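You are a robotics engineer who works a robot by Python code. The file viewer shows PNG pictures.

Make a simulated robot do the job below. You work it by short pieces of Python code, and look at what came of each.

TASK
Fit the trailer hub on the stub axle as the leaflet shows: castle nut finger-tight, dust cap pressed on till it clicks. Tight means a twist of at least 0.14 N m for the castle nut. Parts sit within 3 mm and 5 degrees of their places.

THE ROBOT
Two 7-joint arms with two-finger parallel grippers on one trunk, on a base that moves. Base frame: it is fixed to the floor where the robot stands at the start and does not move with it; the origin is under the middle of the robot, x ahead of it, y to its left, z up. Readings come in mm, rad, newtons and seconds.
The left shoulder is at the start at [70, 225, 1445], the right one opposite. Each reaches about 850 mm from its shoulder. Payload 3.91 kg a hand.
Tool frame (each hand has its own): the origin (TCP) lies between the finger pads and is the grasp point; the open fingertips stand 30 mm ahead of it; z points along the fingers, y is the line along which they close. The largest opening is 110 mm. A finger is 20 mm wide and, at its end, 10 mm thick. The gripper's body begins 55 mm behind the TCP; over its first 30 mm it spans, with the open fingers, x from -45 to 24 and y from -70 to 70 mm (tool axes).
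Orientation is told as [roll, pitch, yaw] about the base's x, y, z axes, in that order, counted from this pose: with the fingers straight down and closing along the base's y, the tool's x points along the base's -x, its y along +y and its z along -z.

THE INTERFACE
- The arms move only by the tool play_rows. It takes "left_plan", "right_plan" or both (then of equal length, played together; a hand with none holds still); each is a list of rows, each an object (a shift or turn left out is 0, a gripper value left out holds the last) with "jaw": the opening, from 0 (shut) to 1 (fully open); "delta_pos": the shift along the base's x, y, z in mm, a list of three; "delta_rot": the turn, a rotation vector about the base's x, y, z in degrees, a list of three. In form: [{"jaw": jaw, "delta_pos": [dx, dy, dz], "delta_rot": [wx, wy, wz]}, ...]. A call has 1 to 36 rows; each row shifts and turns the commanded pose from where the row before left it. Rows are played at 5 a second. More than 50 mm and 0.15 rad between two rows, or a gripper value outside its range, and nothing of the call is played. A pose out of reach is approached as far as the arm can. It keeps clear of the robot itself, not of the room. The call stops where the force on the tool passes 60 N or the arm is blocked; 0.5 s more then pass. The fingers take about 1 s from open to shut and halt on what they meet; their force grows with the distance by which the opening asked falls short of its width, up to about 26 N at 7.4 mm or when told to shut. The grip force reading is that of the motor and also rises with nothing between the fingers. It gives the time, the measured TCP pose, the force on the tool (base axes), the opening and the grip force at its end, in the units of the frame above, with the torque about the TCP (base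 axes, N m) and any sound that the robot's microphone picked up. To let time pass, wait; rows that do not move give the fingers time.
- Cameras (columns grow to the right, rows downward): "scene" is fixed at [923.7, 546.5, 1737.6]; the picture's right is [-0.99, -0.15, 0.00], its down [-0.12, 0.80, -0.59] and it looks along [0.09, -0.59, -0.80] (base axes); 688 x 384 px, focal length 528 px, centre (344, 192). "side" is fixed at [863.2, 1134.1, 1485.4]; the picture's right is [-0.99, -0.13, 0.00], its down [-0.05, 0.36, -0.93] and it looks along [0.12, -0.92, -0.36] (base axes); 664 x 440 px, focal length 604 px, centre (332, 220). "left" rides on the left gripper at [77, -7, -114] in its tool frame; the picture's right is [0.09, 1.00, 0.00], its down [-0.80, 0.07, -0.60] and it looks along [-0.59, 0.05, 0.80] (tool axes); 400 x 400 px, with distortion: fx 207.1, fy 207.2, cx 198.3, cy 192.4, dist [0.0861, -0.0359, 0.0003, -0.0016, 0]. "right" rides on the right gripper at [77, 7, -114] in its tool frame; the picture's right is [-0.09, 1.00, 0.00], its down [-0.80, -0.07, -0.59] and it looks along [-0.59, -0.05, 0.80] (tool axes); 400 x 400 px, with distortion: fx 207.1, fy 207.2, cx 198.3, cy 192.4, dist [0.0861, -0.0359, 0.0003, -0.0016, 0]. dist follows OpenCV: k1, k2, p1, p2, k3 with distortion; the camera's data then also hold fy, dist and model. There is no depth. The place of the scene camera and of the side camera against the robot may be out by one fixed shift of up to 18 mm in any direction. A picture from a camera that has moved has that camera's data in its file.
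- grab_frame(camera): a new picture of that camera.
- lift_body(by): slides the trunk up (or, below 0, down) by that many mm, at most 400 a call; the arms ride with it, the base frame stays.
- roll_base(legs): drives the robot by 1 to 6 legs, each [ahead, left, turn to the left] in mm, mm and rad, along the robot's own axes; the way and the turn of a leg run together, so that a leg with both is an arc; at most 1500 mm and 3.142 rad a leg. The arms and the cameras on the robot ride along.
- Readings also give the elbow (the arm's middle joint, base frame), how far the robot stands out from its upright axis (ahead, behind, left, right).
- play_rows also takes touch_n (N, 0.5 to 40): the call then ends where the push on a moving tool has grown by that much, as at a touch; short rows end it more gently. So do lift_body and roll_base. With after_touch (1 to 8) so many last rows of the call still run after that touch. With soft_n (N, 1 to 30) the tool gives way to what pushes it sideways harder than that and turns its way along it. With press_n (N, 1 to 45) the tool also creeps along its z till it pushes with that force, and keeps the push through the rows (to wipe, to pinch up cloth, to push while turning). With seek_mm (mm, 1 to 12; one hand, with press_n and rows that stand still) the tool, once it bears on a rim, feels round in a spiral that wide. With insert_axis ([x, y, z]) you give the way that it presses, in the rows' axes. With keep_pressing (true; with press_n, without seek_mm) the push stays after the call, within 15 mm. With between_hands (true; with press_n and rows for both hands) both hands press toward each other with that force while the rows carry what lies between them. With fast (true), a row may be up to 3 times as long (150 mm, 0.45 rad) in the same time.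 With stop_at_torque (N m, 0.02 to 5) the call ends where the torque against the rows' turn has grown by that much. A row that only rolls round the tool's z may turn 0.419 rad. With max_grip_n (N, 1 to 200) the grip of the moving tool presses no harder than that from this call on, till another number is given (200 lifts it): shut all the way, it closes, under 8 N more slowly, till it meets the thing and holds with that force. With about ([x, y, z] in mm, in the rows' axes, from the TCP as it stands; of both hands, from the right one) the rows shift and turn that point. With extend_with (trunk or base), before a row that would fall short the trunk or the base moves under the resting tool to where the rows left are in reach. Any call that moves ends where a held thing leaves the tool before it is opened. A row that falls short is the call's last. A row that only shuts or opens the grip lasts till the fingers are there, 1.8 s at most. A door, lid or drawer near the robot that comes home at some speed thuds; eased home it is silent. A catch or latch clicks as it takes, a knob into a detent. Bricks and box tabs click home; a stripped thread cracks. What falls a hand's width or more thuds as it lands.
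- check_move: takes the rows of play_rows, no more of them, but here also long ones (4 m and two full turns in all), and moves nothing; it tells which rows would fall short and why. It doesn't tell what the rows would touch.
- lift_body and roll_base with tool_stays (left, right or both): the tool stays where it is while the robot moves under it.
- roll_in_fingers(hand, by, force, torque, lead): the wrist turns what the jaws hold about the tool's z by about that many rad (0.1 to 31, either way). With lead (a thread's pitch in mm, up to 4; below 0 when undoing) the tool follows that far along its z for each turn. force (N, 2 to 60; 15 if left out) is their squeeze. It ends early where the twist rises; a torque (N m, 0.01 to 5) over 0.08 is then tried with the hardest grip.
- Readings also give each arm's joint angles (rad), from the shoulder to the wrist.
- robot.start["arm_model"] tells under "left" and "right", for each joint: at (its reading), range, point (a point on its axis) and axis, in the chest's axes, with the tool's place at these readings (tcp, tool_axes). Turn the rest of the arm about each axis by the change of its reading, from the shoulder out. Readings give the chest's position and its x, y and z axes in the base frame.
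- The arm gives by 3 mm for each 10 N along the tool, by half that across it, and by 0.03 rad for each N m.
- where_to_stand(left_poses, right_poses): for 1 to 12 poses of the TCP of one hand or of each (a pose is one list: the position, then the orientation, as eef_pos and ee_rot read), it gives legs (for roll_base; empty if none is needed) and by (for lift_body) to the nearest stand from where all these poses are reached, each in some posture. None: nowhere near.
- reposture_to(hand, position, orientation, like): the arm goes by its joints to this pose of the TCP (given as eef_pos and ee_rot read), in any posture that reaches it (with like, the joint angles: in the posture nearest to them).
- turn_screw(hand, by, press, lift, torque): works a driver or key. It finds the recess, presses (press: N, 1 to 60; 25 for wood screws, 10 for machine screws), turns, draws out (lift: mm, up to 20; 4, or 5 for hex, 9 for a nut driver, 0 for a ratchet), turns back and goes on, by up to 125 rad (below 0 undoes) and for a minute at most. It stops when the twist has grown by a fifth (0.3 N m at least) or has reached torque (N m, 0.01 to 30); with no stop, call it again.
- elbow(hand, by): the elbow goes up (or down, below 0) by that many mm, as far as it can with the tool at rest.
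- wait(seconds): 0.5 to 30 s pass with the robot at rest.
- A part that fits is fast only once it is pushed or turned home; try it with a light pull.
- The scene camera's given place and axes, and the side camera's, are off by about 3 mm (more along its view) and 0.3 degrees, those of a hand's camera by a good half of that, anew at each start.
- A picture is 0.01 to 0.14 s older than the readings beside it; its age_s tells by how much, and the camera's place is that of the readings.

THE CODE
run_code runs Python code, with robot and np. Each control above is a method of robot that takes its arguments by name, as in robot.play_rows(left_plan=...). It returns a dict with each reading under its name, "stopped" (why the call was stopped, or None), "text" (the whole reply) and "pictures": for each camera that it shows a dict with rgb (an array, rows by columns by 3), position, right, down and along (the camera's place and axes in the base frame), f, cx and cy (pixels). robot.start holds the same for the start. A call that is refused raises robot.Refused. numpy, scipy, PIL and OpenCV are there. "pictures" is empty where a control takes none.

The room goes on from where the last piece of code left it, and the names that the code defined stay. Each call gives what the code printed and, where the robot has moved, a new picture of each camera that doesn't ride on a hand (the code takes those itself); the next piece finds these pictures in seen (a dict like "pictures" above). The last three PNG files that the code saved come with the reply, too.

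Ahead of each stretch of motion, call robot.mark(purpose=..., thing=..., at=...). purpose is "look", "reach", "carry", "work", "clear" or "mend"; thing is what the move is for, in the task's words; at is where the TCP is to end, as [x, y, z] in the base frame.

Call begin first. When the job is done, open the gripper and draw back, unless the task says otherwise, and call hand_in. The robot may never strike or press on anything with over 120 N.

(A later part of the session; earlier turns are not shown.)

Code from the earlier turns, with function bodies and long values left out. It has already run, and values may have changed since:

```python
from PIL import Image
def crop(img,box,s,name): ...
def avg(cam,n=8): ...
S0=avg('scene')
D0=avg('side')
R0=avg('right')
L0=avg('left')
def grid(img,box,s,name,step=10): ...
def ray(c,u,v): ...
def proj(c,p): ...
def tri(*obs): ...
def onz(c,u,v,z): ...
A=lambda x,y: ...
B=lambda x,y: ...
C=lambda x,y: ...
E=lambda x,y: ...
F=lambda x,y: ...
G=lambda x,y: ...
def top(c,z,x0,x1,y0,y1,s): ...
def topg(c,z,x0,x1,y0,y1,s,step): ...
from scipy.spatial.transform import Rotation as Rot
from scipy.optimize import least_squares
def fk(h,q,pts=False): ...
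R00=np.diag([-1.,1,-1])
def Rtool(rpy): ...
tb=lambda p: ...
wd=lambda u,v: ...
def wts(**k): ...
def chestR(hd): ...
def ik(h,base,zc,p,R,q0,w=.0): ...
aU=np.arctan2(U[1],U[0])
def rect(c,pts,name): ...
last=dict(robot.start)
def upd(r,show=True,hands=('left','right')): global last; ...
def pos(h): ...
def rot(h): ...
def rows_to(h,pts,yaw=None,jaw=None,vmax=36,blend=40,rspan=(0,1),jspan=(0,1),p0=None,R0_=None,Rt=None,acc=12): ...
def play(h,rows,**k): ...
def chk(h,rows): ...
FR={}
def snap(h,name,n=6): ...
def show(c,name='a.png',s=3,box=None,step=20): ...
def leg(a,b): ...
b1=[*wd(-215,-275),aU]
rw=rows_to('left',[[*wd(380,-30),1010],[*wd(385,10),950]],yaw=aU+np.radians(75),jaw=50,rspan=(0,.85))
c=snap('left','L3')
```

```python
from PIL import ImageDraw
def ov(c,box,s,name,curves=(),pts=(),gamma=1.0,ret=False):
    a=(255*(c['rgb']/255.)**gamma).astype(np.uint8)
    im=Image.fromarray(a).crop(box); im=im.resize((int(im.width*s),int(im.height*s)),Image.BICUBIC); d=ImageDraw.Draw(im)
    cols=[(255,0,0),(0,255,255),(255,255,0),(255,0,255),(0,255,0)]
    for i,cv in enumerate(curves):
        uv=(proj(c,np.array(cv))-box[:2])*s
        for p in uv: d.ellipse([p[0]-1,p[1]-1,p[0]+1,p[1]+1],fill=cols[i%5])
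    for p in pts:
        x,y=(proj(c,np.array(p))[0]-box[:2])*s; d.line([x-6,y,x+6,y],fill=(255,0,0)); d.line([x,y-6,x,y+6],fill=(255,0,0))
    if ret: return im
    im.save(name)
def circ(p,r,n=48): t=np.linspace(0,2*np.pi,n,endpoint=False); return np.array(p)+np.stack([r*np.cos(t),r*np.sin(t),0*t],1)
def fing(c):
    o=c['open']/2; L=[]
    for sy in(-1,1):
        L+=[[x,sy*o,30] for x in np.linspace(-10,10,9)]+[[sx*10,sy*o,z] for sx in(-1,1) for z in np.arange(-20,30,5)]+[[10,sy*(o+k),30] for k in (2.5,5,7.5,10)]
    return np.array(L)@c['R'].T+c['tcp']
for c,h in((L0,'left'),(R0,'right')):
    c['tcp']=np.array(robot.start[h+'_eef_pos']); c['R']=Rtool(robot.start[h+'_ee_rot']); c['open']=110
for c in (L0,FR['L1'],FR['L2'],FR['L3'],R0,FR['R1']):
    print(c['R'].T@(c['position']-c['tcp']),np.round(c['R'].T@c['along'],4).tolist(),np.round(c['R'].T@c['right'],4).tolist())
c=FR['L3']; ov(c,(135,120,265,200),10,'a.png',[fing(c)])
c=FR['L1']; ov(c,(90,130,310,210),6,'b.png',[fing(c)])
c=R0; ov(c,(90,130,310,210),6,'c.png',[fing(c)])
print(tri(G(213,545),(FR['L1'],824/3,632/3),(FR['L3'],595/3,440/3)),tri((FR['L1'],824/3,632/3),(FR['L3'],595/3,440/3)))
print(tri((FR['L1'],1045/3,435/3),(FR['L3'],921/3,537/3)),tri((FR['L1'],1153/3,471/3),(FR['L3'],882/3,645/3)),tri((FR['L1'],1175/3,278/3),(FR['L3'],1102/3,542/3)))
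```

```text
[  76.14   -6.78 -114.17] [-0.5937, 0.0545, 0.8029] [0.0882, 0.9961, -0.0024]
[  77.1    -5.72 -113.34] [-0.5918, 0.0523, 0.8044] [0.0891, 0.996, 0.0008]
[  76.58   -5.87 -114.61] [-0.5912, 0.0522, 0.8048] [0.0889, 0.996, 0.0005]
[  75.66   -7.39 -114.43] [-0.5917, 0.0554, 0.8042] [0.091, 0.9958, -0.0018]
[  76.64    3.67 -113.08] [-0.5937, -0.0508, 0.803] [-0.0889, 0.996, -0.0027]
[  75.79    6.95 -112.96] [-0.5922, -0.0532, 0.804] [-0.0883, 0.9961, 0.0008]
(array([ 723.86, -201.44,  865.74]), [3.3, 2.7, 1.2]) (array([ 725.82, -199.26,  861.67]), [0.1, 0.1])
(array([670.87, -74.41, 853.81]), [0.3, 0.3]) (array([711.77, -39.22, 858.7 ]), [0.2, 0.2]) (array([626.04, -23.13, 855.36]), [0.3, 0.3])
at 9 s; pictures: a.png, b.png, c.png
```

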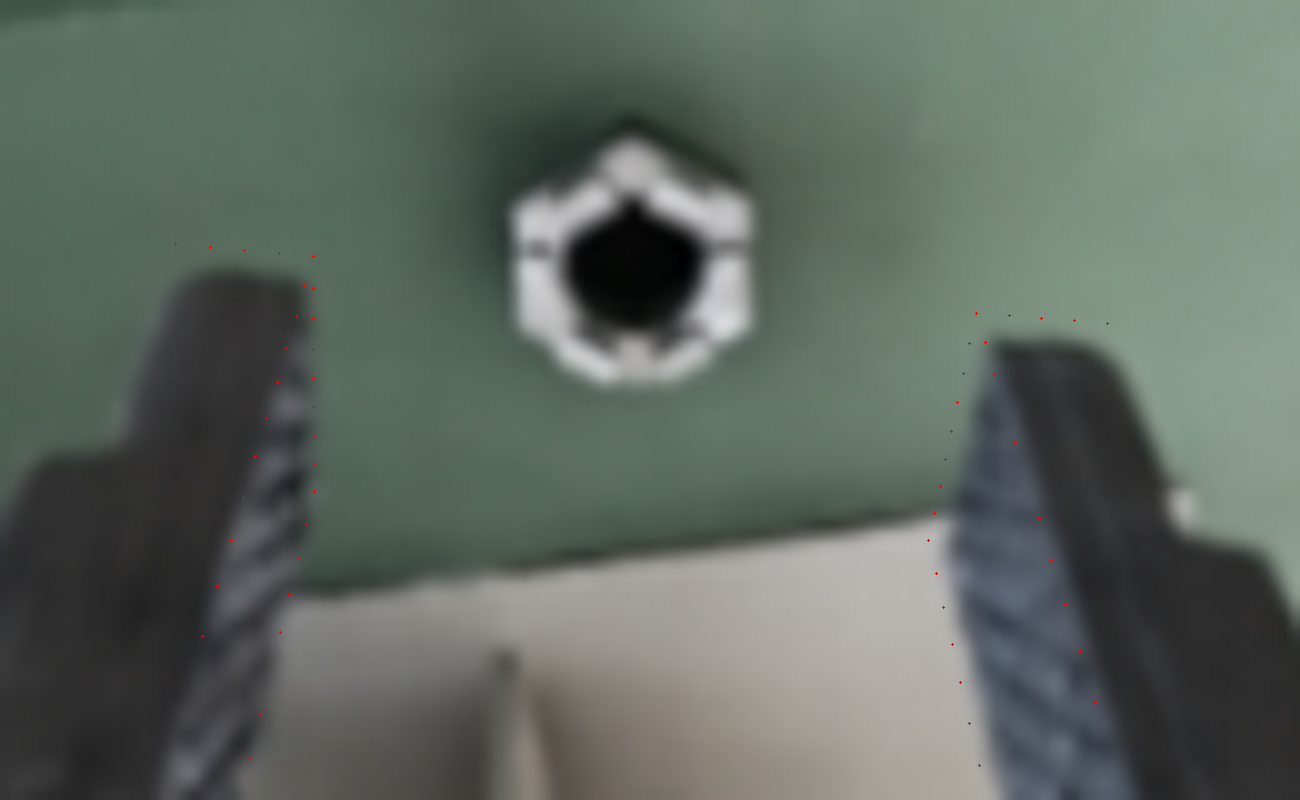

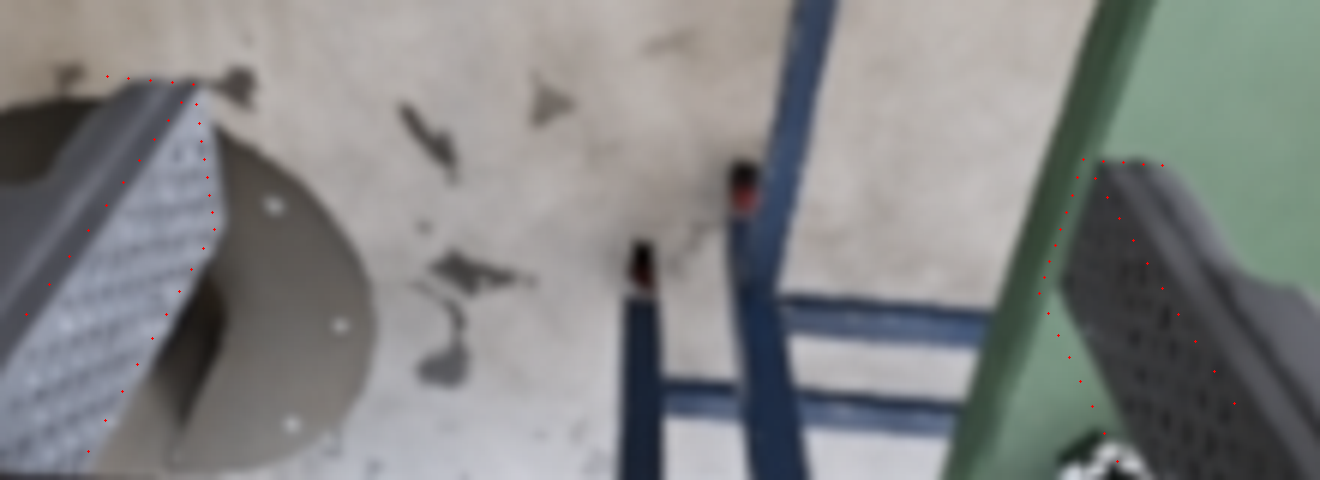

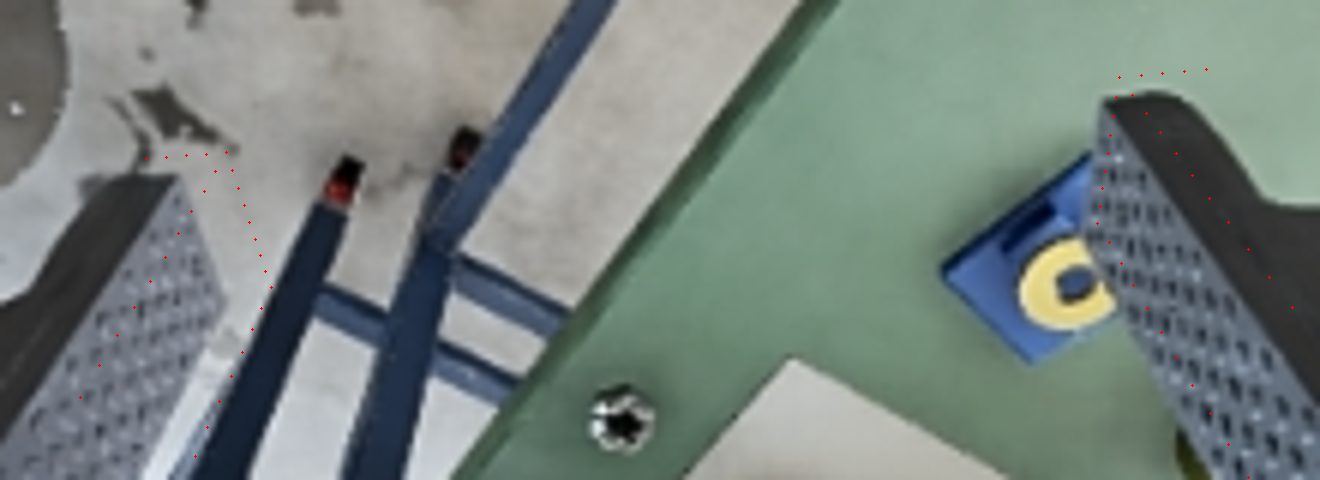

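```python
def ringc(img,u,v,r=9):
    g=img.astype(float).mean(2); 
    for it in range(3):
        yy,xx=np.mgrid[0:400,0:400]; m=((xx+.5-u)**2+(yy+.5-v)**2<r*r); bg=np.median(g[((xx+.5-u)**2+(yy+.5-v)**2<(r+2)**2)&~m])
        w=np.clip((g-bg)/(g[m].max()-bg)*2.5-.5,0,1)*m; u,v=((xx+.5)*w).sum()/w.sum(),((yy+.5)*w).sum()/w.sum()
    return np.array([u,v])
scr={'left':[ringc(FR['L3']['rgb'],x/3,y/3) for x,y in((202,672),(398,682),(832,709),(1008,720))],
     'right':[ringc(R0['rgb'],x/2,y/2) for x,y in((99,503),(226,494),(534,475),(671,468))]}
print(scr)
tips={'left':[((10,-1,49.7),(165.5,147.7)),((10,1,49.7),(234.5,153.8)),((-10,1,49.7),(229.8,173.8)),((10,-1,110.2),(90+201/6,130+85/6)),((-10,-1,110.2),(90+226/6,130+217/6)),((10,1,110.2),(90+1099/6,130+161/6)),((-10,1,110.2),(90+1060/6,130+282/6))],
 'right':[((10,-1,110),(90+180/6,130+174/6)),((-10,-1,110),(90+224/6,130+303/6)),((10,1,110),(90+1103/6,130+100/6)),((-10,1,110),(90+1083/6,130+225/6))]}
NOM={}
for h,s in(('left',1),('right',-1)):
    al=np.array([-.5925,.0530*s,.8038]); ri=np.array([.089*s,.996,0]); al/=np.linalg.norm(al); ri-=al*(ri@al); ri/=np.linalg.norm(ri)
    NOM[h]=(np.array([76.7,-6.8*s,-113.8]),np.stack([ri,np.cross(al,ri),al],1))
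INTR={k:L0[k] for k in('f','fy','cx','cy','dist')}
def mk(p,Rc,**k): return dict(position=p,right=Rc[:,0],down=Rc[:,1],along=Rc[:,2],**INTR,**k)
def mount(h,x): return NOM[h][0]+x[:3],Rot.from_rotvec(x[3:6]).as_matrix()@NOM[h][1]
def fcal(x):
    r=[]; gap=x[12]; sx,sz,y1,y2=x[13:17]
    for i,h in enumerate(('left','right')):
        c=mk(*mount(h,x[6*i:6*i+6]))
        for (X,sy,o),uv in tips[h]: r+=list((proj(c,[X,sy*(o/2+gap),30])[0]-uv)/.5)
        for y,uv in zip((-y2,-y1,y1,y2),scr[h]): r+=list((proj(c,[sx,y,sz])[0]-uv)/.5)
        r+=list(x[6*i:6*i+3]/1.8)+list(x[6*i+3:6*i+6]/.003)
    return np.array(r+[(sz+55)/8])
s=least_squares(fcal,np.r_[np.zeros(13),20,-58,28,55]); XC=s.x
print(XC[:3],XC[3:6]*1e3,XC[6:9],XC[9:12]*1e3,XC[12:],np.abs(s.fun).max(),s.fun.std())
MT={'left':mount('left',XC[:6]),'right':mount('right',XC[6:12])}
def toolpose(c,h):
    Rc=np.stack([c['right'],c['down'],c['along']],1); Rt=Rot.from_matrix(Rc@NOM[h][1].T).as_matrix(); return c['position']-Rt@NOM[h][0],Rt
def cal(c,h,w=.5):
    p2,R2=toolpose(c,h); p=w*p2+(1-w)*c['tcp']; R=Rot.from_matrix([R2,c['R']]).mean([w+1e-9,1-w+1e-9]).as_matrix()
    return mk(p+R@MT[h][0],R@MT[h][1],rgb=c['rgb'],tcp=p,R=R,open=c['open'])
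for n in('L1','L2','L3'):
    p,R=toolpose(FR[n],'left'); print(n,p,FR[n]['tcp'],Rot.from_matrix(R@R00).as_euler('xyz')*1e3,Rot.from_matrix(FR[n]['R']@R00).as_euler('xyz')*1e3)
ov(cal(FR['L2'],'left'),(135,120,265,200),10,'a.png',[fing(cal(FR['L2'],'left'))])
for w in(0,1):
    c1,c3,r0=cal(FR['L1'],'left',w),cal(FR['L3'],'left',w),cal(R0,'right',w)
    print(w,tri((r0,*G(213,545)[1:]),(c1,824/3,632/3),(c3,198.4,147.5)),tri((r0,*G(692,322)[1:]),(c1,1045/3,435/3),(c3,921/3,537/3)))
```

```text
{'left': [array([ 63.15, 226.88]), array([132.19, 228.3 ]), array([277.52, 236.79]), array([335.79, 240.87])], 'right': [array([ 49.29, 251.84]), array([113.22, 249.35]), array([267.17, 239.67]), array([339.25, 237.59])]}
[ 1.75 -1.66 -4.28] [-5.52  1.76  1.03] [1.69 2.18 1.58] [ 4.74 -2.87  0.11] [  2.13  17.7  -61.78  28.4   52.36] 4.702052418900109 1.439381306389988
L1 [ 523.4  -225.32 1013.47] [ 523.2 -226.4 1014. ] [   2.1     1.83 -648.93] [   3.    1. -649.]
L2 [ 715.94 -208.09  949.57] [ 716.5 -208.7  948.9] [ -4.73  -1.36 660.74] [ -4.  -3. 661.]
L3 [ 715.5  -208.43  951.19] [ 714.6 -208.8  950.6] [ -4.38  -0.23 660.92] [ -6.  -1. 659.]
0 (array([ 723.83, -200.96,  866.51]), [1.5, 1.5, 0.3]) (array([669.1 , -76.37, 858.87]), [1.5, 1.9, 0.5])
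1 (array([ 724.17, -201.1 ,  866.44]), [3.2, 2.6, 1.0]) (array([668.9 , -77.04, 859.85]), [3.0, 3.1, 0.9])
at 9 s; pictures: a.png
```

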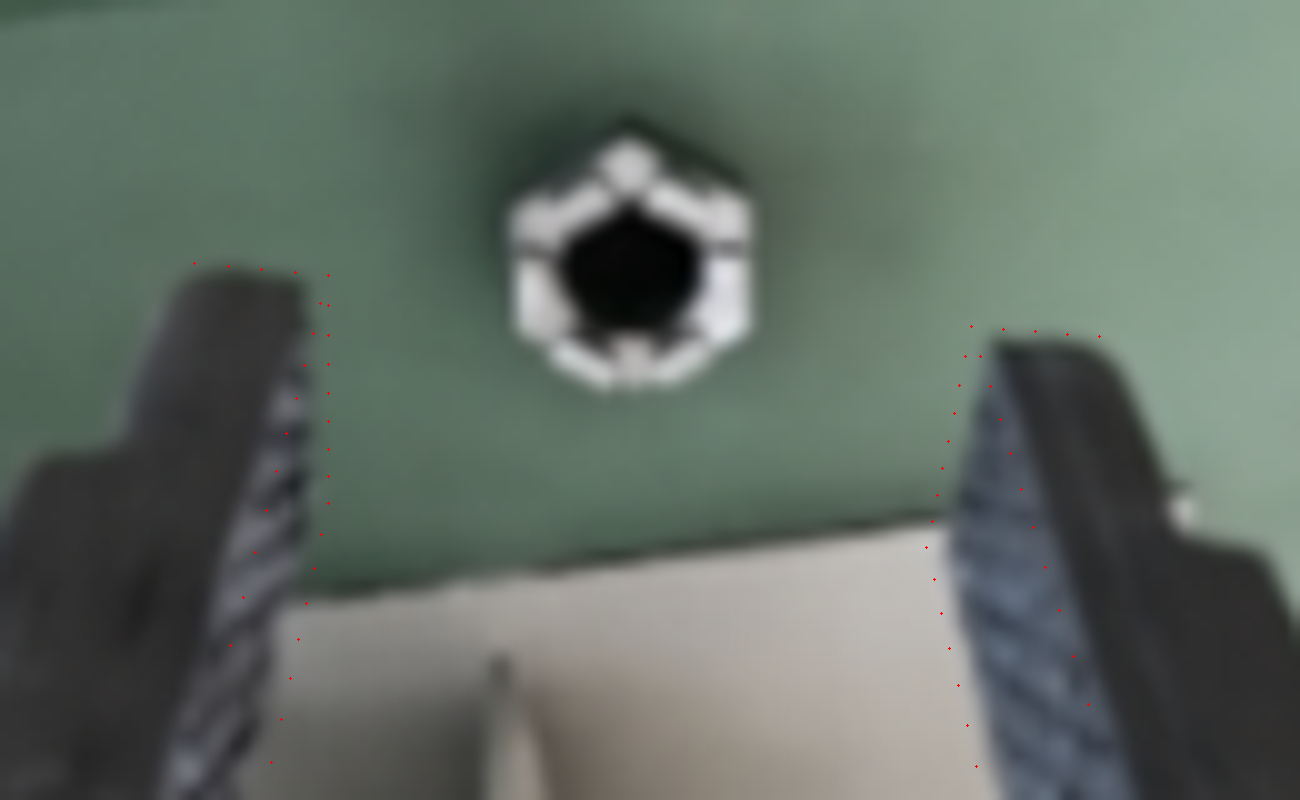

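```python
scr={'left':[np.array([x/3,y/3]) for x,y in((202,672.5),(398,682),(832,709),(1008,720.5))],
     'right':[np.array([x/2,y/2]) for x,y in((99.5,503.5),(225.5,494),(534.5,475),(671.5,468))]}
s=least_squares(fcal,np.r_[np.zeros(13),20,-58,28,55]); XC=s.x
print(XC[:3],XC[3:6]*1e3,XC[6:9],XC[9:12]*1e3,XC[12:],np.abs(s.fun).max(),s.fun.std())
MT={'left':mount('left',XC[:6]),'right':mount('right',XC[6:12])}
for w in(0,1):
    c1,c3,r0=cal(FR['L1'],'left',w),cal(FR['L3'],'left',w),cal(R0,'right',w)
    print(w,tri((r0,*G(213,545)[1:]),(c1,824/3,632/3),(c3,198.4,147.5)),tri((c1,824/3,632/3),(c3,198.4,147.5)),tri((r0,*G(692,322)[1:]),(c1,1045/3,435/3),(c3,921/3,537/3)))
    print('   leaf foot',tri((r0,*G(468,445)[1:]),(c3,254.2,168.6)))
def multi(ims,name):
    W=sum(i.width for i in ims); H=max(i.height for i in ims); o=Image.new('RGB',(W,H)); x=0
    for i in ims: o.paste(i,(x,0)); x+=i.width
    o.save(name)
def around(c,p,half,px=500,**k):
    u,v=proj(c,np.array(p,float))[0]; return ov(c,(int(u-half),int(v-half),int(u-half)+2*half,int(v-half)+2*half),px/(2*half),None,ret=True,**k)
def hexa(p,af,a):
    t=a+np.pi/6+np.arange(7)*np.pi/3; Vx=np.array(p)+np.stack([np.cos(t),np.sin(t),0*t],1)*af/np.sqrt(3)
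    return np.concatenate([np.linspace(Vx[i],Vx[i+1],6) for i in range(6)])
c3=cal(FR['L3'],'left'); H=lambda x,y:(c3,135+x/10,120+y/10)
for z in(860,863):
    Vx=np.array([onz(*H(x,y),z) for x,y in((631,130),(753,197),(753,327),(516,330),(509,203))]); print(Vx,Vx[1:].mean(0))
    print(np.degrees([np.arctan2(*(Vx[1]-Vx[4])[1::-1]),np.arctan2(*(Vx[2]-Vx[3])[1::-1]),np.arctan2(*(Vx[2]+Vx[3]-2*Vx[0])[1::-1])]),np.linalg.norm(Vx[1]-Vx[4]))
pn=Vx[1:].mean(0)
cv=[hexa(pn,24,np.radians(43)),hexa(pn-[0,0,11],24,np.radians(43)),circ(pn+[0,0,6],11)]
multi([around(c,pn,hf,curves=cv) for c,hf in((c3,22),(cal(FR['L1'],'left'),15),(cal(R0,'right',0),10))]+[around(D0,[729,-192,872],12)],'a.png')
```

```text
[ 1.93 -1.03 -3.9 ] [-1.15 -0.01  0.66] [1.42 1.32 1.25] [-1.27 -1.16  1.04] [  2.09  23.16 -65.81  26.04  47.39] 3.9230648873123073 1.0881349219311027
0 (array([ 724.57, -200.68,  864.85]), [1.0, 0.8, 0.2]) (array([ 724.99, -200.41,  864.99]), [0.4, 0.4]) (array([669.72, -75.6 , 857.08]), [0.5, 0.9, 0.4])
   leaf foot (array([ 702.95, -132.21,  856.12]), [0.2, 0.2])
1 (array([ 724.94, -200.82,  864.74]), [2.6, 1.8, 1.1]) (array([ 726.54, -199.28,  862.83]), [0.2, 0.2]) (array([669.52, -76.26, 858.05]), [2.1, 2.2, 0.6])
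   leaf foot (array([ 702.43, -133.89,  858.84]), [0.8, 0.8])
[[ 715.51 -209.91  860.  ]
 [ 712.02 -195.68  860.  ]
 [ 722.48 -185.25  860.  ]
 [ 740.45 -203.97  860.  ]
 [ 730.   -213.98  860.  ]] [ 726.24 -199.72  860.  ]
[134.49 133.82  43.79] 25.64940165916365
[[ 714.67 -210.66  863.  ]
 [ 711.23 -196.64  863.  ]
 [ 721.55 -186.36  863.  ]
 [ 739.26 -204.82  863.  ]
 [ 728.95 -214.68  863.  ]] [ 725.25 -200.62  863.  ]
[134.49 133.82  43.79] 25.280494111530462
at 9 s; pictures: a.png
```

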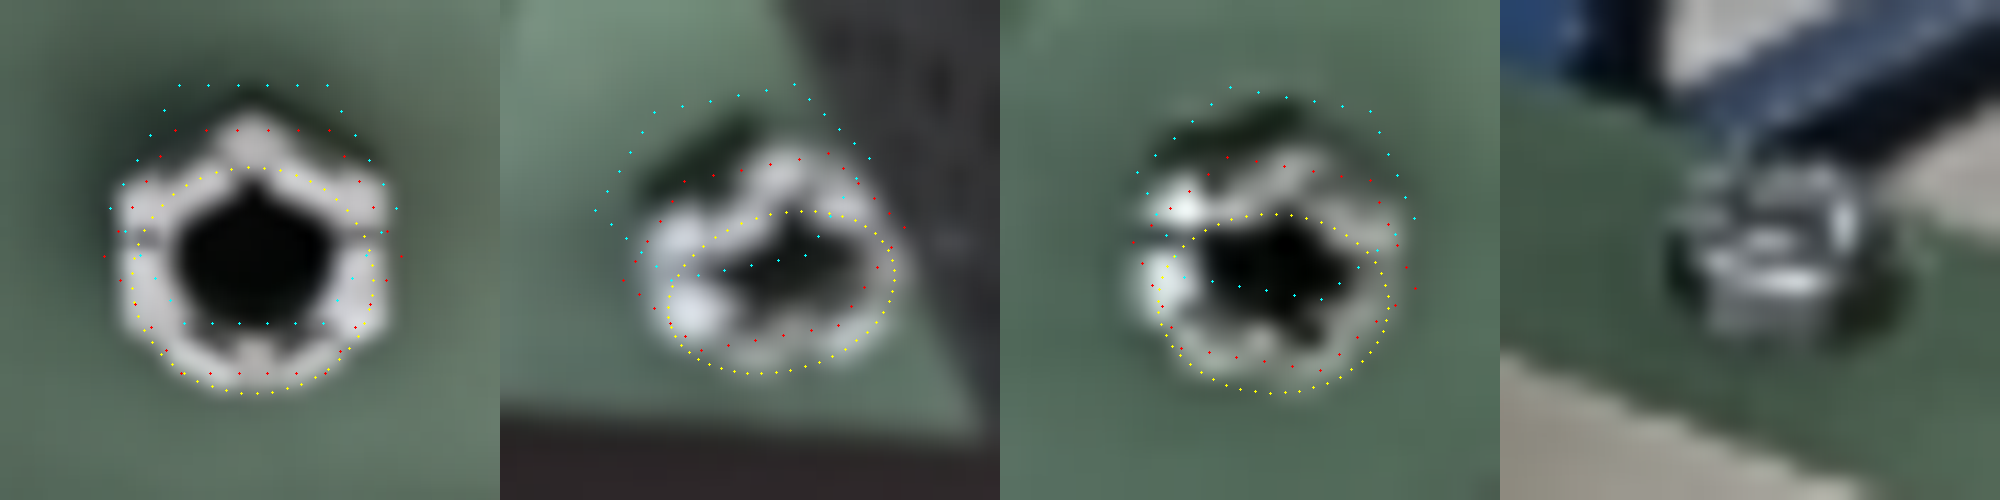

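```python
_cal=cal
def cal(c,h,w=.25): return _cal(c,h,w)
robot.mark(purpose='reach',thing='castle nut',at=[725,-201,886])
rw=rows_to('left',[[725.2,-200.6,925],[725.2,-200.6,896]],yaw=np.radians(44),jaw=40,vmax=18,acc=8)
play('left',rw)
c4=cal(snap('left','L4'),'left'); ov(c4,(135,120,265,200),10,'a.png',[fing(c4),hexa(pn,24,np.radians(14)),hexa(pn-[0,0,10],24,np.radians(14))],gamma=.7)
```

```text
t 10.6 stopped: None base [63.9, -77.6, -0.649] chest z 1317.2
  left eef_pos=[727.4, -199.0, 894.3] ee_rot=[0.008, 0.002, 0.768] force=[-0.3, 0.2, -0.5] torque=[0.01, -0.04, 0.05] opening=40.2 grip_force=0.2 joint angles=[0.546, 0.075, 0.14, 1.119, -0.073, -1.674, 1.332] elbow=[409.2, -23.7, 1071.3]
  extra {"left joints allow a turn about the tool's z of": [5.934, -3.316]}
at 11 s; pictures: scene, side, a.png
```

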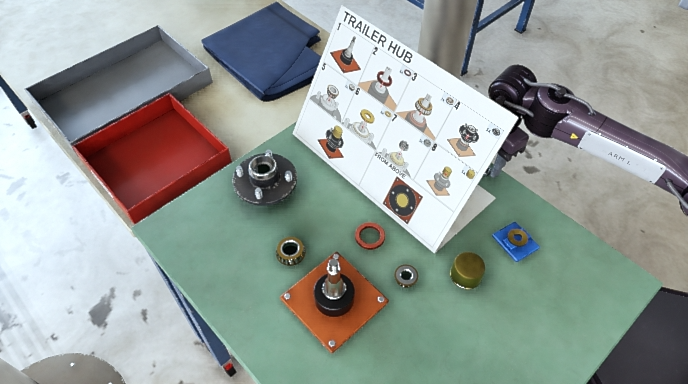

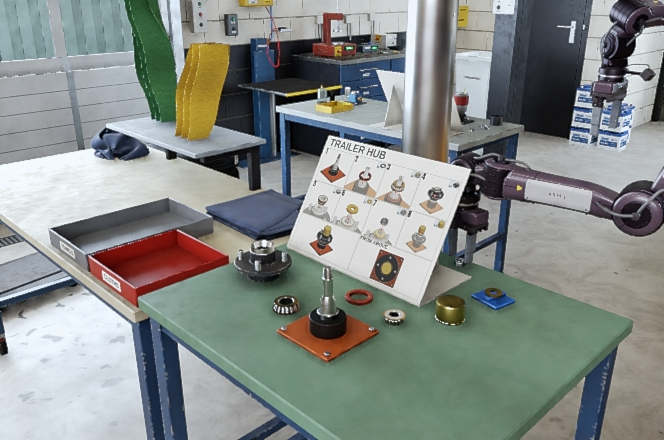

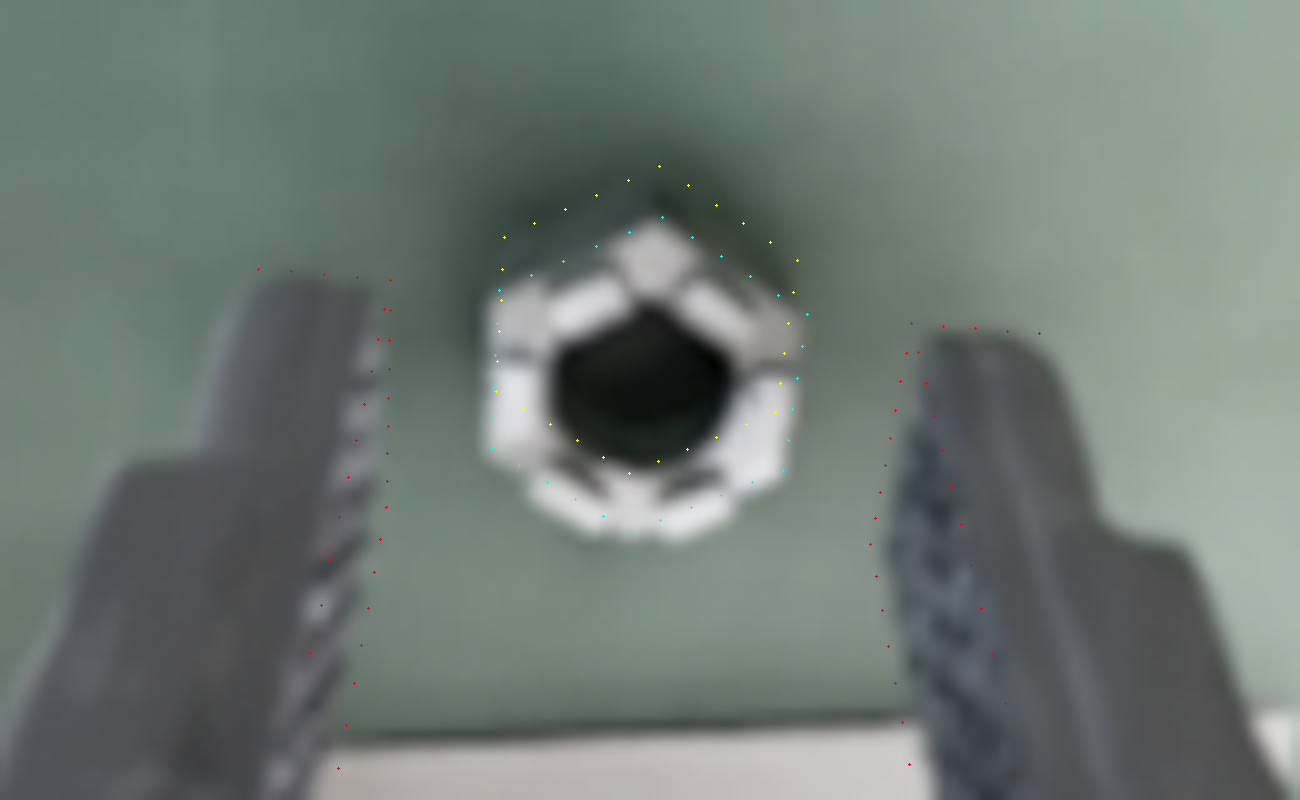

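```python
print(toolpose(FR['L4'],'left')[0])
rw=rows_to('left',[[725.3,-200.4,886.5]],yaw=np.radians(44),vmax=4,acc=4)
play('left',rw,touch_n=4)
c5=cal(snap('left','L5'),'left'); ov(c5,(135,120,265,200),10,'a.png',[fing(c5),hexa(pn,24,np.radians(14)),hexa(pn-[0,0,8],24,np.radians(14))],gamma=.7)
print(toolpose(FR['L5'],'left')[0], c5['R'].T@(pn-c5['tcp']))
```

```text
[ 727.1  -199.47  894.55]
t 11.7 stopped: None base [63.9, -77.6, -0.649] chest z 1317.2
  left eef_pos=[725.3, -203.3, 886.9] ee_rot=[-0.004, -0.001, 0.768] force=[0.3, 0.4, 0.5] torque=[-0.04, 0.01, -0.02] opening=40.2 grip_force=0.1 joint angles=[0.534, 0.072, 0.134, 1.115, -0.07, -1.646, 1.335] elbow=[407.2, -20.6, 1071.8]
  extra {"left joints allow a turn about the tool's z of": [5.934, -3.316]}
[ 725.3  -202.24  886.85] [-1.62  1.87 23.88]
at 12 s; pictures: scene, side, a.png
```

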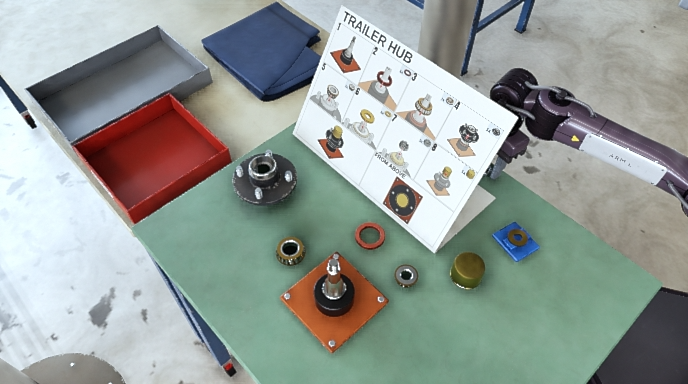

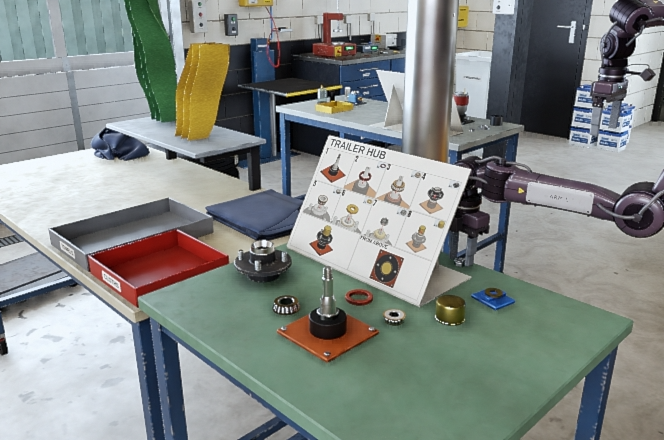

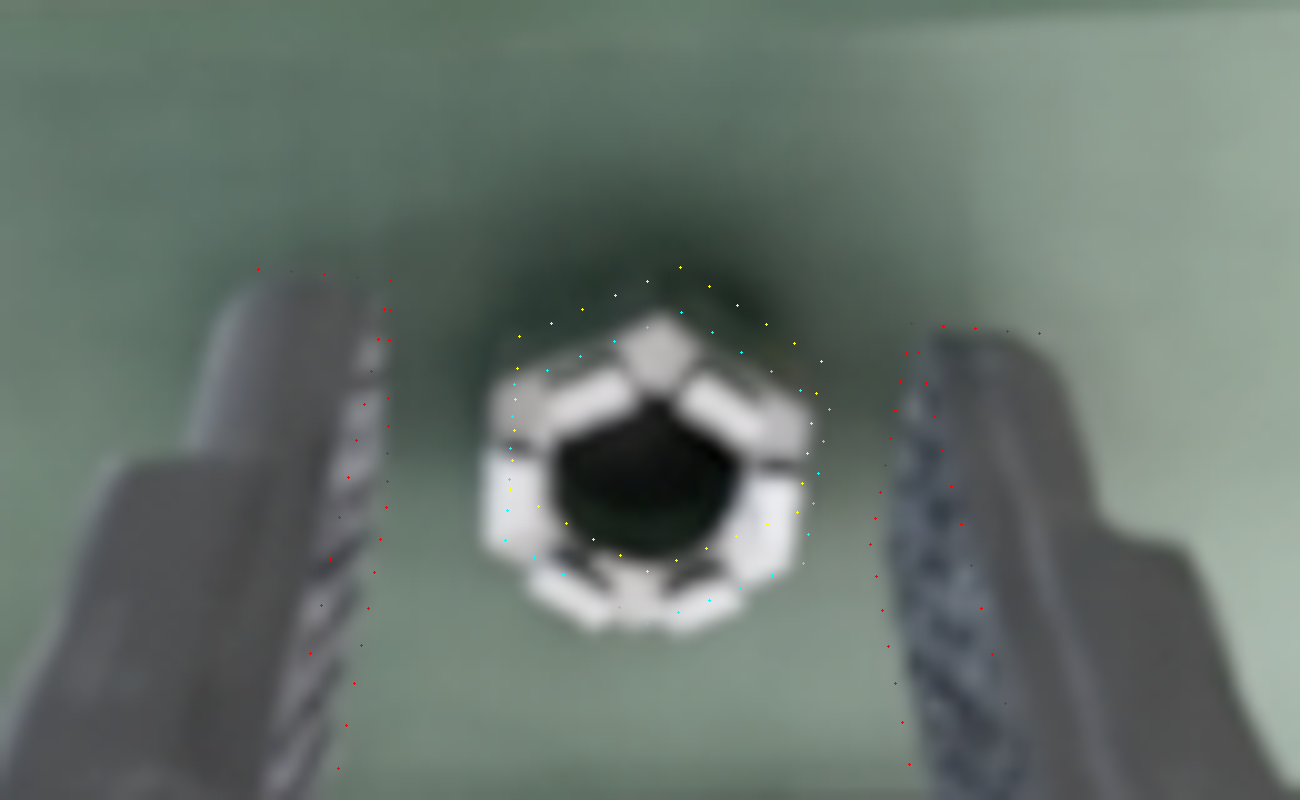

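```python
hd=np.array([np.cos(.768),np.sin(.768),0])
play('left',[dict(delta_pos=(1.6*hd+[0,0,-.6]).tolist()),dict(jaw=0),dict()])
c6=cal(snap('left','L6'),'left')
if 18<last['left_opening']<27:
    robot.mark(purpose='carry',thing='castle nut',at=[*wd(240,-90),1010])
    rw=rows_to('left',[pos('left')+[0,0,90],[*wd(250,-80),1020]],yaw=aU+np.radians(0),rspan=(.2,1),blend=50)
    chk('left',rw)
ov(c6,(135,120,265,200),10,'a.png',[fing(c6),hexa(c6['tcp']+c6['R']@[0,0,23.5],24,np.radians(14))],gamma=.7)
```

```text
t 12.8 stopped: None base [63.9, -77.6, -0.649] chest z 1317.2
  left eef_pos=[725.5, -201.7, 887.8] ee_rot=[-0.004, -0.001, 0.768] force=[-0.4, 0.0, 0.2] torque=[-0.02, 0.04, 0.03] opening=23.2 grip_force=26.0 joint angles=[0.534, 0.073, 0.136, 1.115, -0.07, -1.646, 1.332] elbow=[406.4, -22.0, 1070.7]
  extra {'left_mean force': [0.2, 0.17, 0.42], 'right_mean force': [0.06, 0.28, 0.03], "left joints allow a turn about the tool's z of": [5.934, -3.316]}
16 rows: left hand would fall short: row 10, 11, 12, 13, 14, 15 (row 10: joint 6 at its end (1 is at the shoulder); short by 14.0 mm and 0.105 rad; another posture of the arm reaches the last pose; with extend_with the robot looks for a place from which the rows are in reach)
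at 13 s; pictures: scene, side, a.png
```

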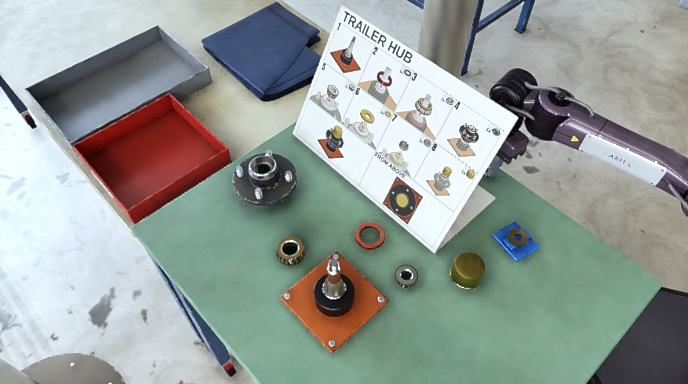

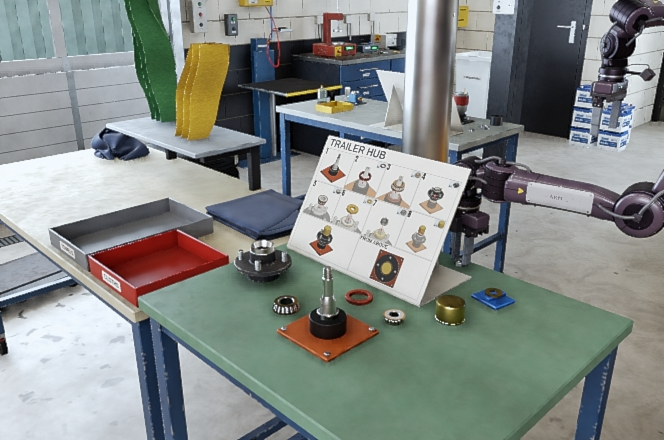

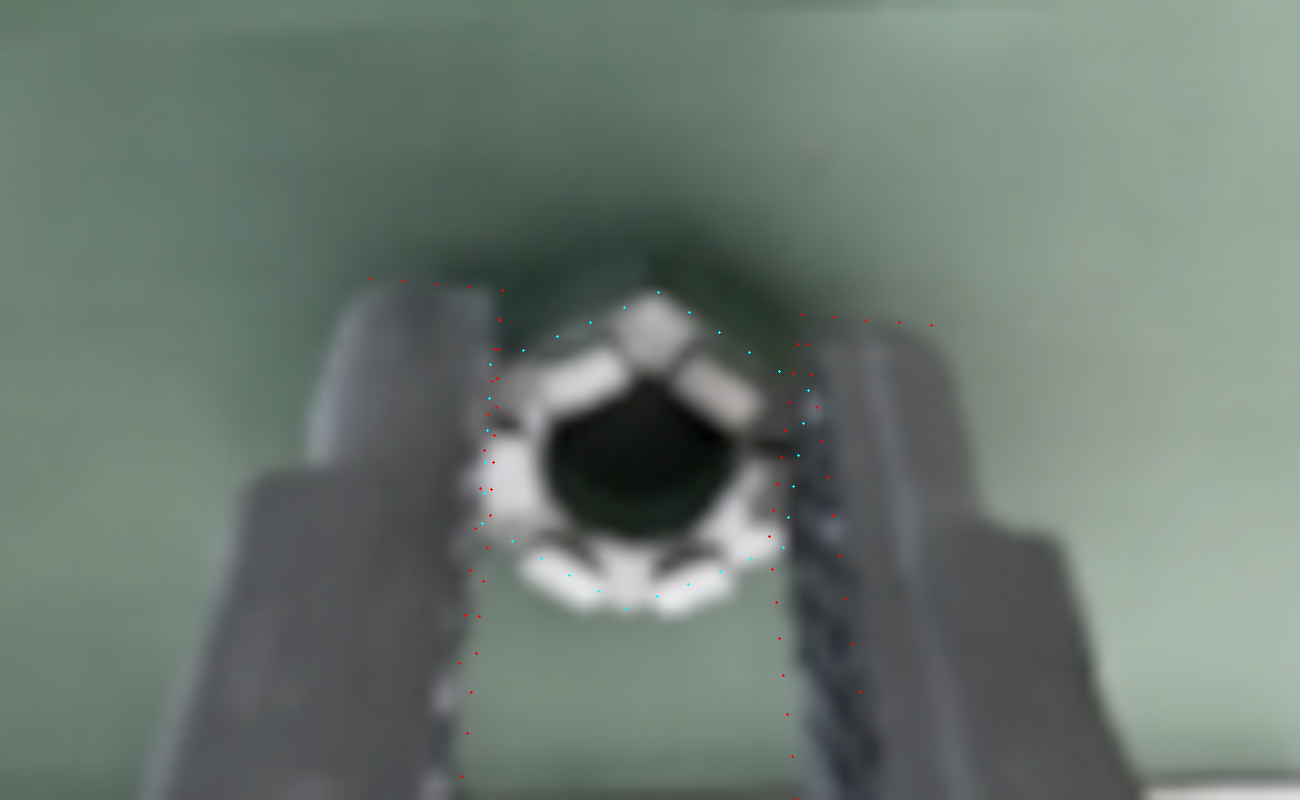

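```python
rw=rows_to('left',[pos('left')+[0,0,80],[*wd(305,-25),985]],yaw=aU+np.radians(20),rspan=(.2,1),blend=50)
r=chk('left',rw)
if 'every row is in reach' in r['text']:
    robot.mark(purpose='carry',thing='castle nut',at=[*wd(305,-25),985])
    play('left',rw); show(snap('left','L7'),'a.png',2)
pp=np.array([onz(S0,u,v,0)[:2] for u,v in((17,380),(45,359),(75,354),(105,360),(127,381))])
s=least_squares(lambda x:np.linalg.norm(pp-x[:2],axis=1)-x[2],[1900,300,200]); print('pillar',s.x,tb(s.x))
# front edge from the fixed cameras (they read about 13 mm high)
print([tb(onz(D0,u,v,867)-[4,10,0]) for u,v in((139,297),(240,369),(336,439),(500,439),(632,321))],[tb(onz(S0,u,v,867)-[4,10,0]) for u,v in((133,227),(256,382),(590,382),(661,283))])
```

```text
13 rows: left hand would fall short: row 11, 12, 13 (row 11: the arm would meet the robot's body; short by 4.0 mm and 0.035 rad; another posture of the arm reaches the last pose; with extend_with the robot looks for a place from which the rows are in reach)
pillar [1857.44  293.07  224.4 ] [ 990.02 1101.7 ]
[array([781.42, 635.62]), array([421.26, 644.24]), array([182.84, 652.24]), array([ 11.72, 484.6 ]), array([-3.22,  4.61])] [array([783.15, 635.23]), array([381.47, 649.72]), array([  3.53, 262.17]), array([ 5.74, 11.04])]
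at 13 s; pictures: scene, side
```

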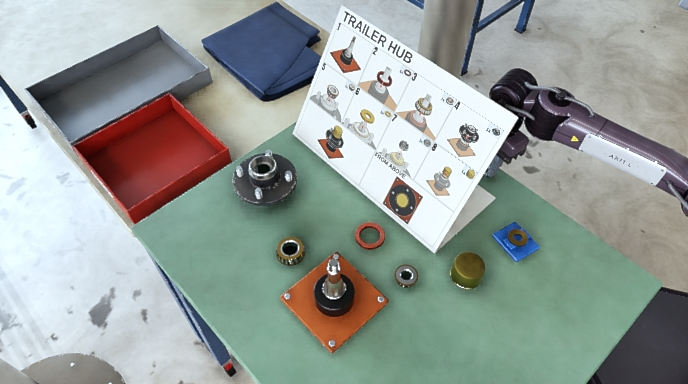

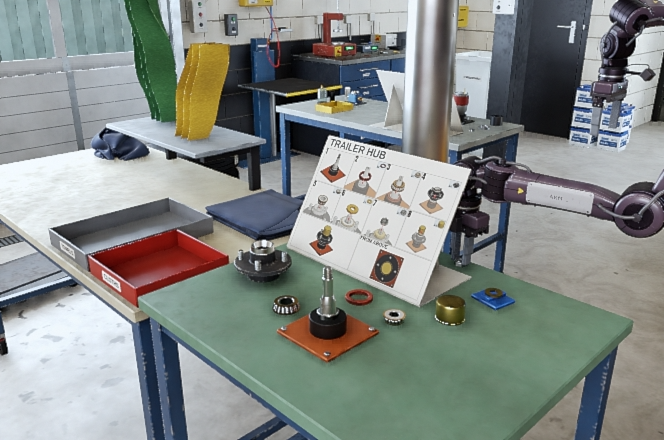

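```python
rw=rows_to('left',[pos('left')+[0,0,70],[*wd(325,-20),975]],blend=50)
r=chk('left',rw)
if 'every row is in reach' in r['text']:
    robot.mark(purpose='carry',thing='castle nut',at=[*wd(325,-20),975])
    play('left',rw)
    b0=last['robot x, y, heading']; bA=[*wd(-325,-235),aU]; bB=[*wd(-315,900),aU]; bC=[*wd(270,928),aU-np.radians(35)]
    if last['left_opening']>18:
        robot.mark(purpose='reach',thing='grease seal',at=[*wd(180,730),1141])
        upd(robot.roll_base(legs=[leg(b0,bA),leg(bA,bB)]))
        multi([Image.fromarray(snap(h,h[0].upper()+'8')['rgb']).resize((900,900),Image.BICUBIC) for h in('left','right')],'a.png')
```

```text
7 rows: every row is in reach
t 15.2 stopped: None base [63.9, -77.6, -0.649] chest z 1315.0
  left eef_pos=[650.4, -199.8, 975.3] ee_rot=[-0.004, -0.001, 0.768] force=[0.1, 0.3, -0.9] torque=[0.01, 0.01, 0.0] opening=23.2 grip_force=26.2 joint angles=[0.372, 0.002, 0.094, 1.611, -0.079, -1.974, 1.4] elbow=[359.3, -13.6, 1044.8]
  extra {"left joints allow a turn about the tool's z of": [0.873, -2.094]}
t 22.4 stopped: None base [698.8, 940.8, -0.635] chest z 1315.4
  left eef_pos=[1285.1, 820.8, 976.4] ee_rot=[-0.003, 0.0, 0.776] force=[0.3, 0.6, -0.7] torque=[-0.01, 0.01, 0.03] opening=23.2 grip_force=26.0 joint angles=[0.372, 0.002, 0.094, 1.611, -0.079, -1.974, 1.4] elbow=[993.0, 1002.8, 1039.5]
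  right eef_pos=[994.6, 507.5, 1140.1] ee_rot=[0.002, 0.003, -0.638] force=[0.2, 0.5, -0.3] torque=[0.01, -0.01, 0.05] opening=109.9 grip_force=0.1 joint angles=[2.035, 0.637, -1.899, 1.728, -1.471, 0.354, 2.618] elbow=[708.3, 448.4, 1423.0]
at 22 s; pictures: scene, side, a.png
```

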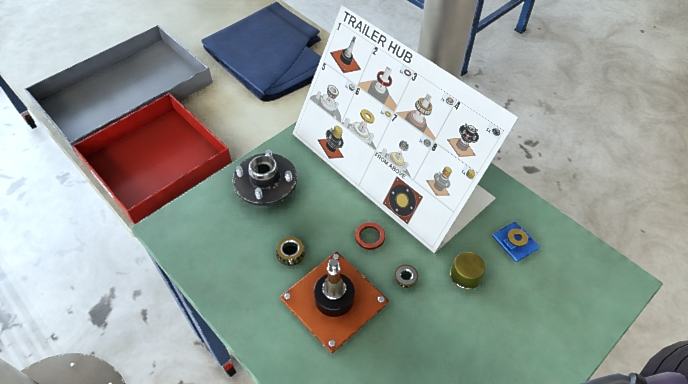

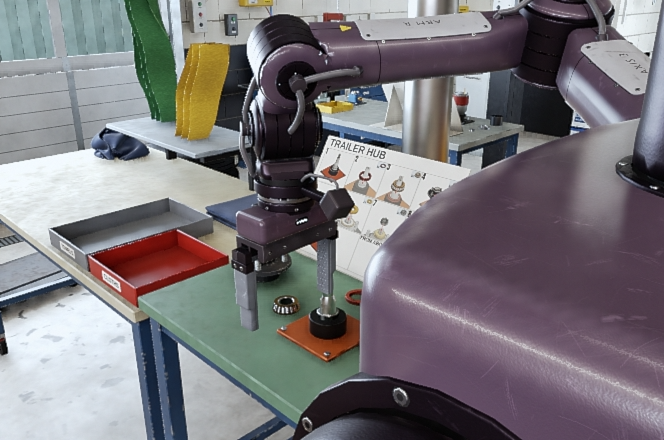

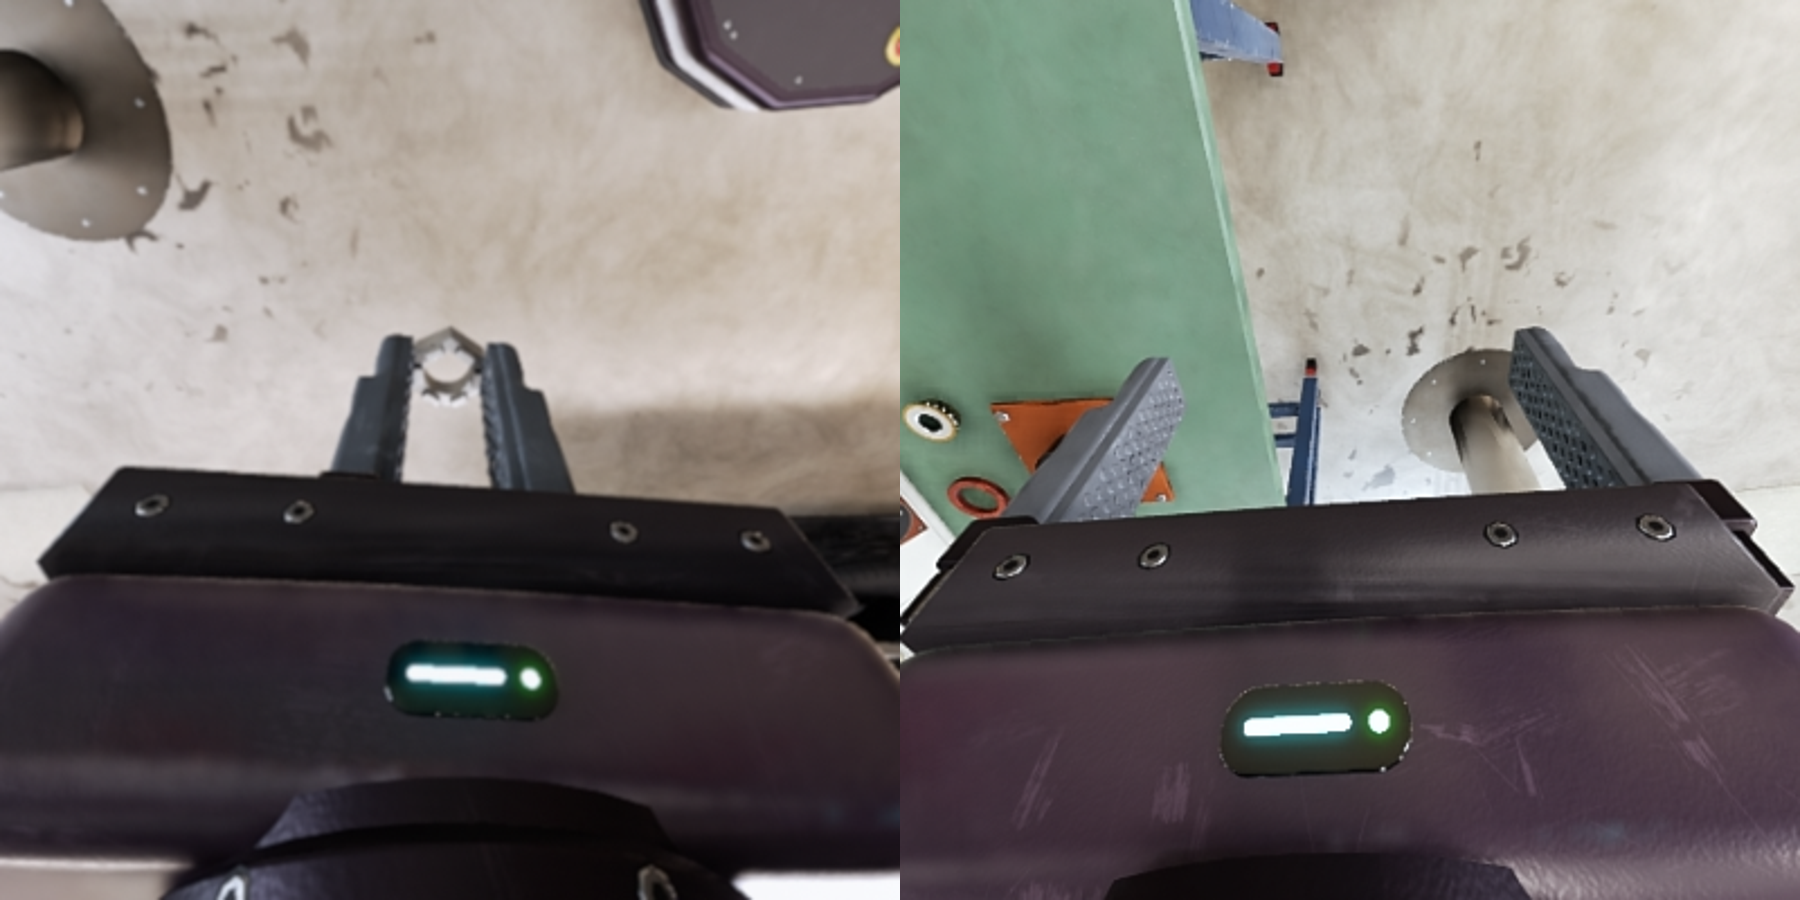

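```python
c=cal(FR['R8'],'right'); print('outer',onz(c,31/2.25,423/2.25,870),'seal',onz(c,78/2.25,499/2.25,861),'edge',tb(onz(c,275/2.25,0,854)),tb(onz(c,380/2.25,500/2.25,854)),'caster',tb(onz(c,384/2.25,50/2.25,60)))
bC=[*wd(268,920),aU-np.radians(35)]
robot.mark(purpose='reach',thing='grease seal',at=[*wd(575,500),1141])
upd(robot.roll_base(legs=[leg(last['robot x, y, heading'],bC)]))
print(tb(last['robot x, y, heading']))
multi([Image.fromarray(snap(h,h[0].upper()+'9')['rgb']).resize((1000,1000),Image.BICUBIC) for h in('left','right')],'a.png')
```

```text
outer [873.95  84.83 870.  ] seal [948.1   3.2 861. ] edge [ 50.91 657.83] [479.76 650.03] caster [ 46.03 645.59]
t 26.9 stopped: None base [1160.8, 574.1, -1.301] chest z 1315.2
  left eef_pos=[1548.6, 124.1, 976.8] ee_rot=[-0.005, -0.002, 0.116] force=[-0.4, 0.7, 0.0] torque=[0.01, -0.02, 0.0] opening=23.2 grip_force=25.6 joint angles=[0.37, 0.002, 0.094, 1.613, -0.079, -1.976, 1.4] elbow=[1429.9, 445.2, 1044.3]
  right eef_pos=[1126.5, 54.7, 1141.8] ee_rot=[0.003, 0.0, -1.301] force=[0.3, 0.2, -0.5] torque=[0.01, 0.0, 0.03] opening=109.9 grip_force=0.0 joint angles=[2.035, 0.639, -1.897, 1.73, -1.471, 0.354, 2.618] elbow=[863.7, 182.9, 1422.5]
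[265.06 904.91]
at 27 s; pictures: scene, side, a.png
```

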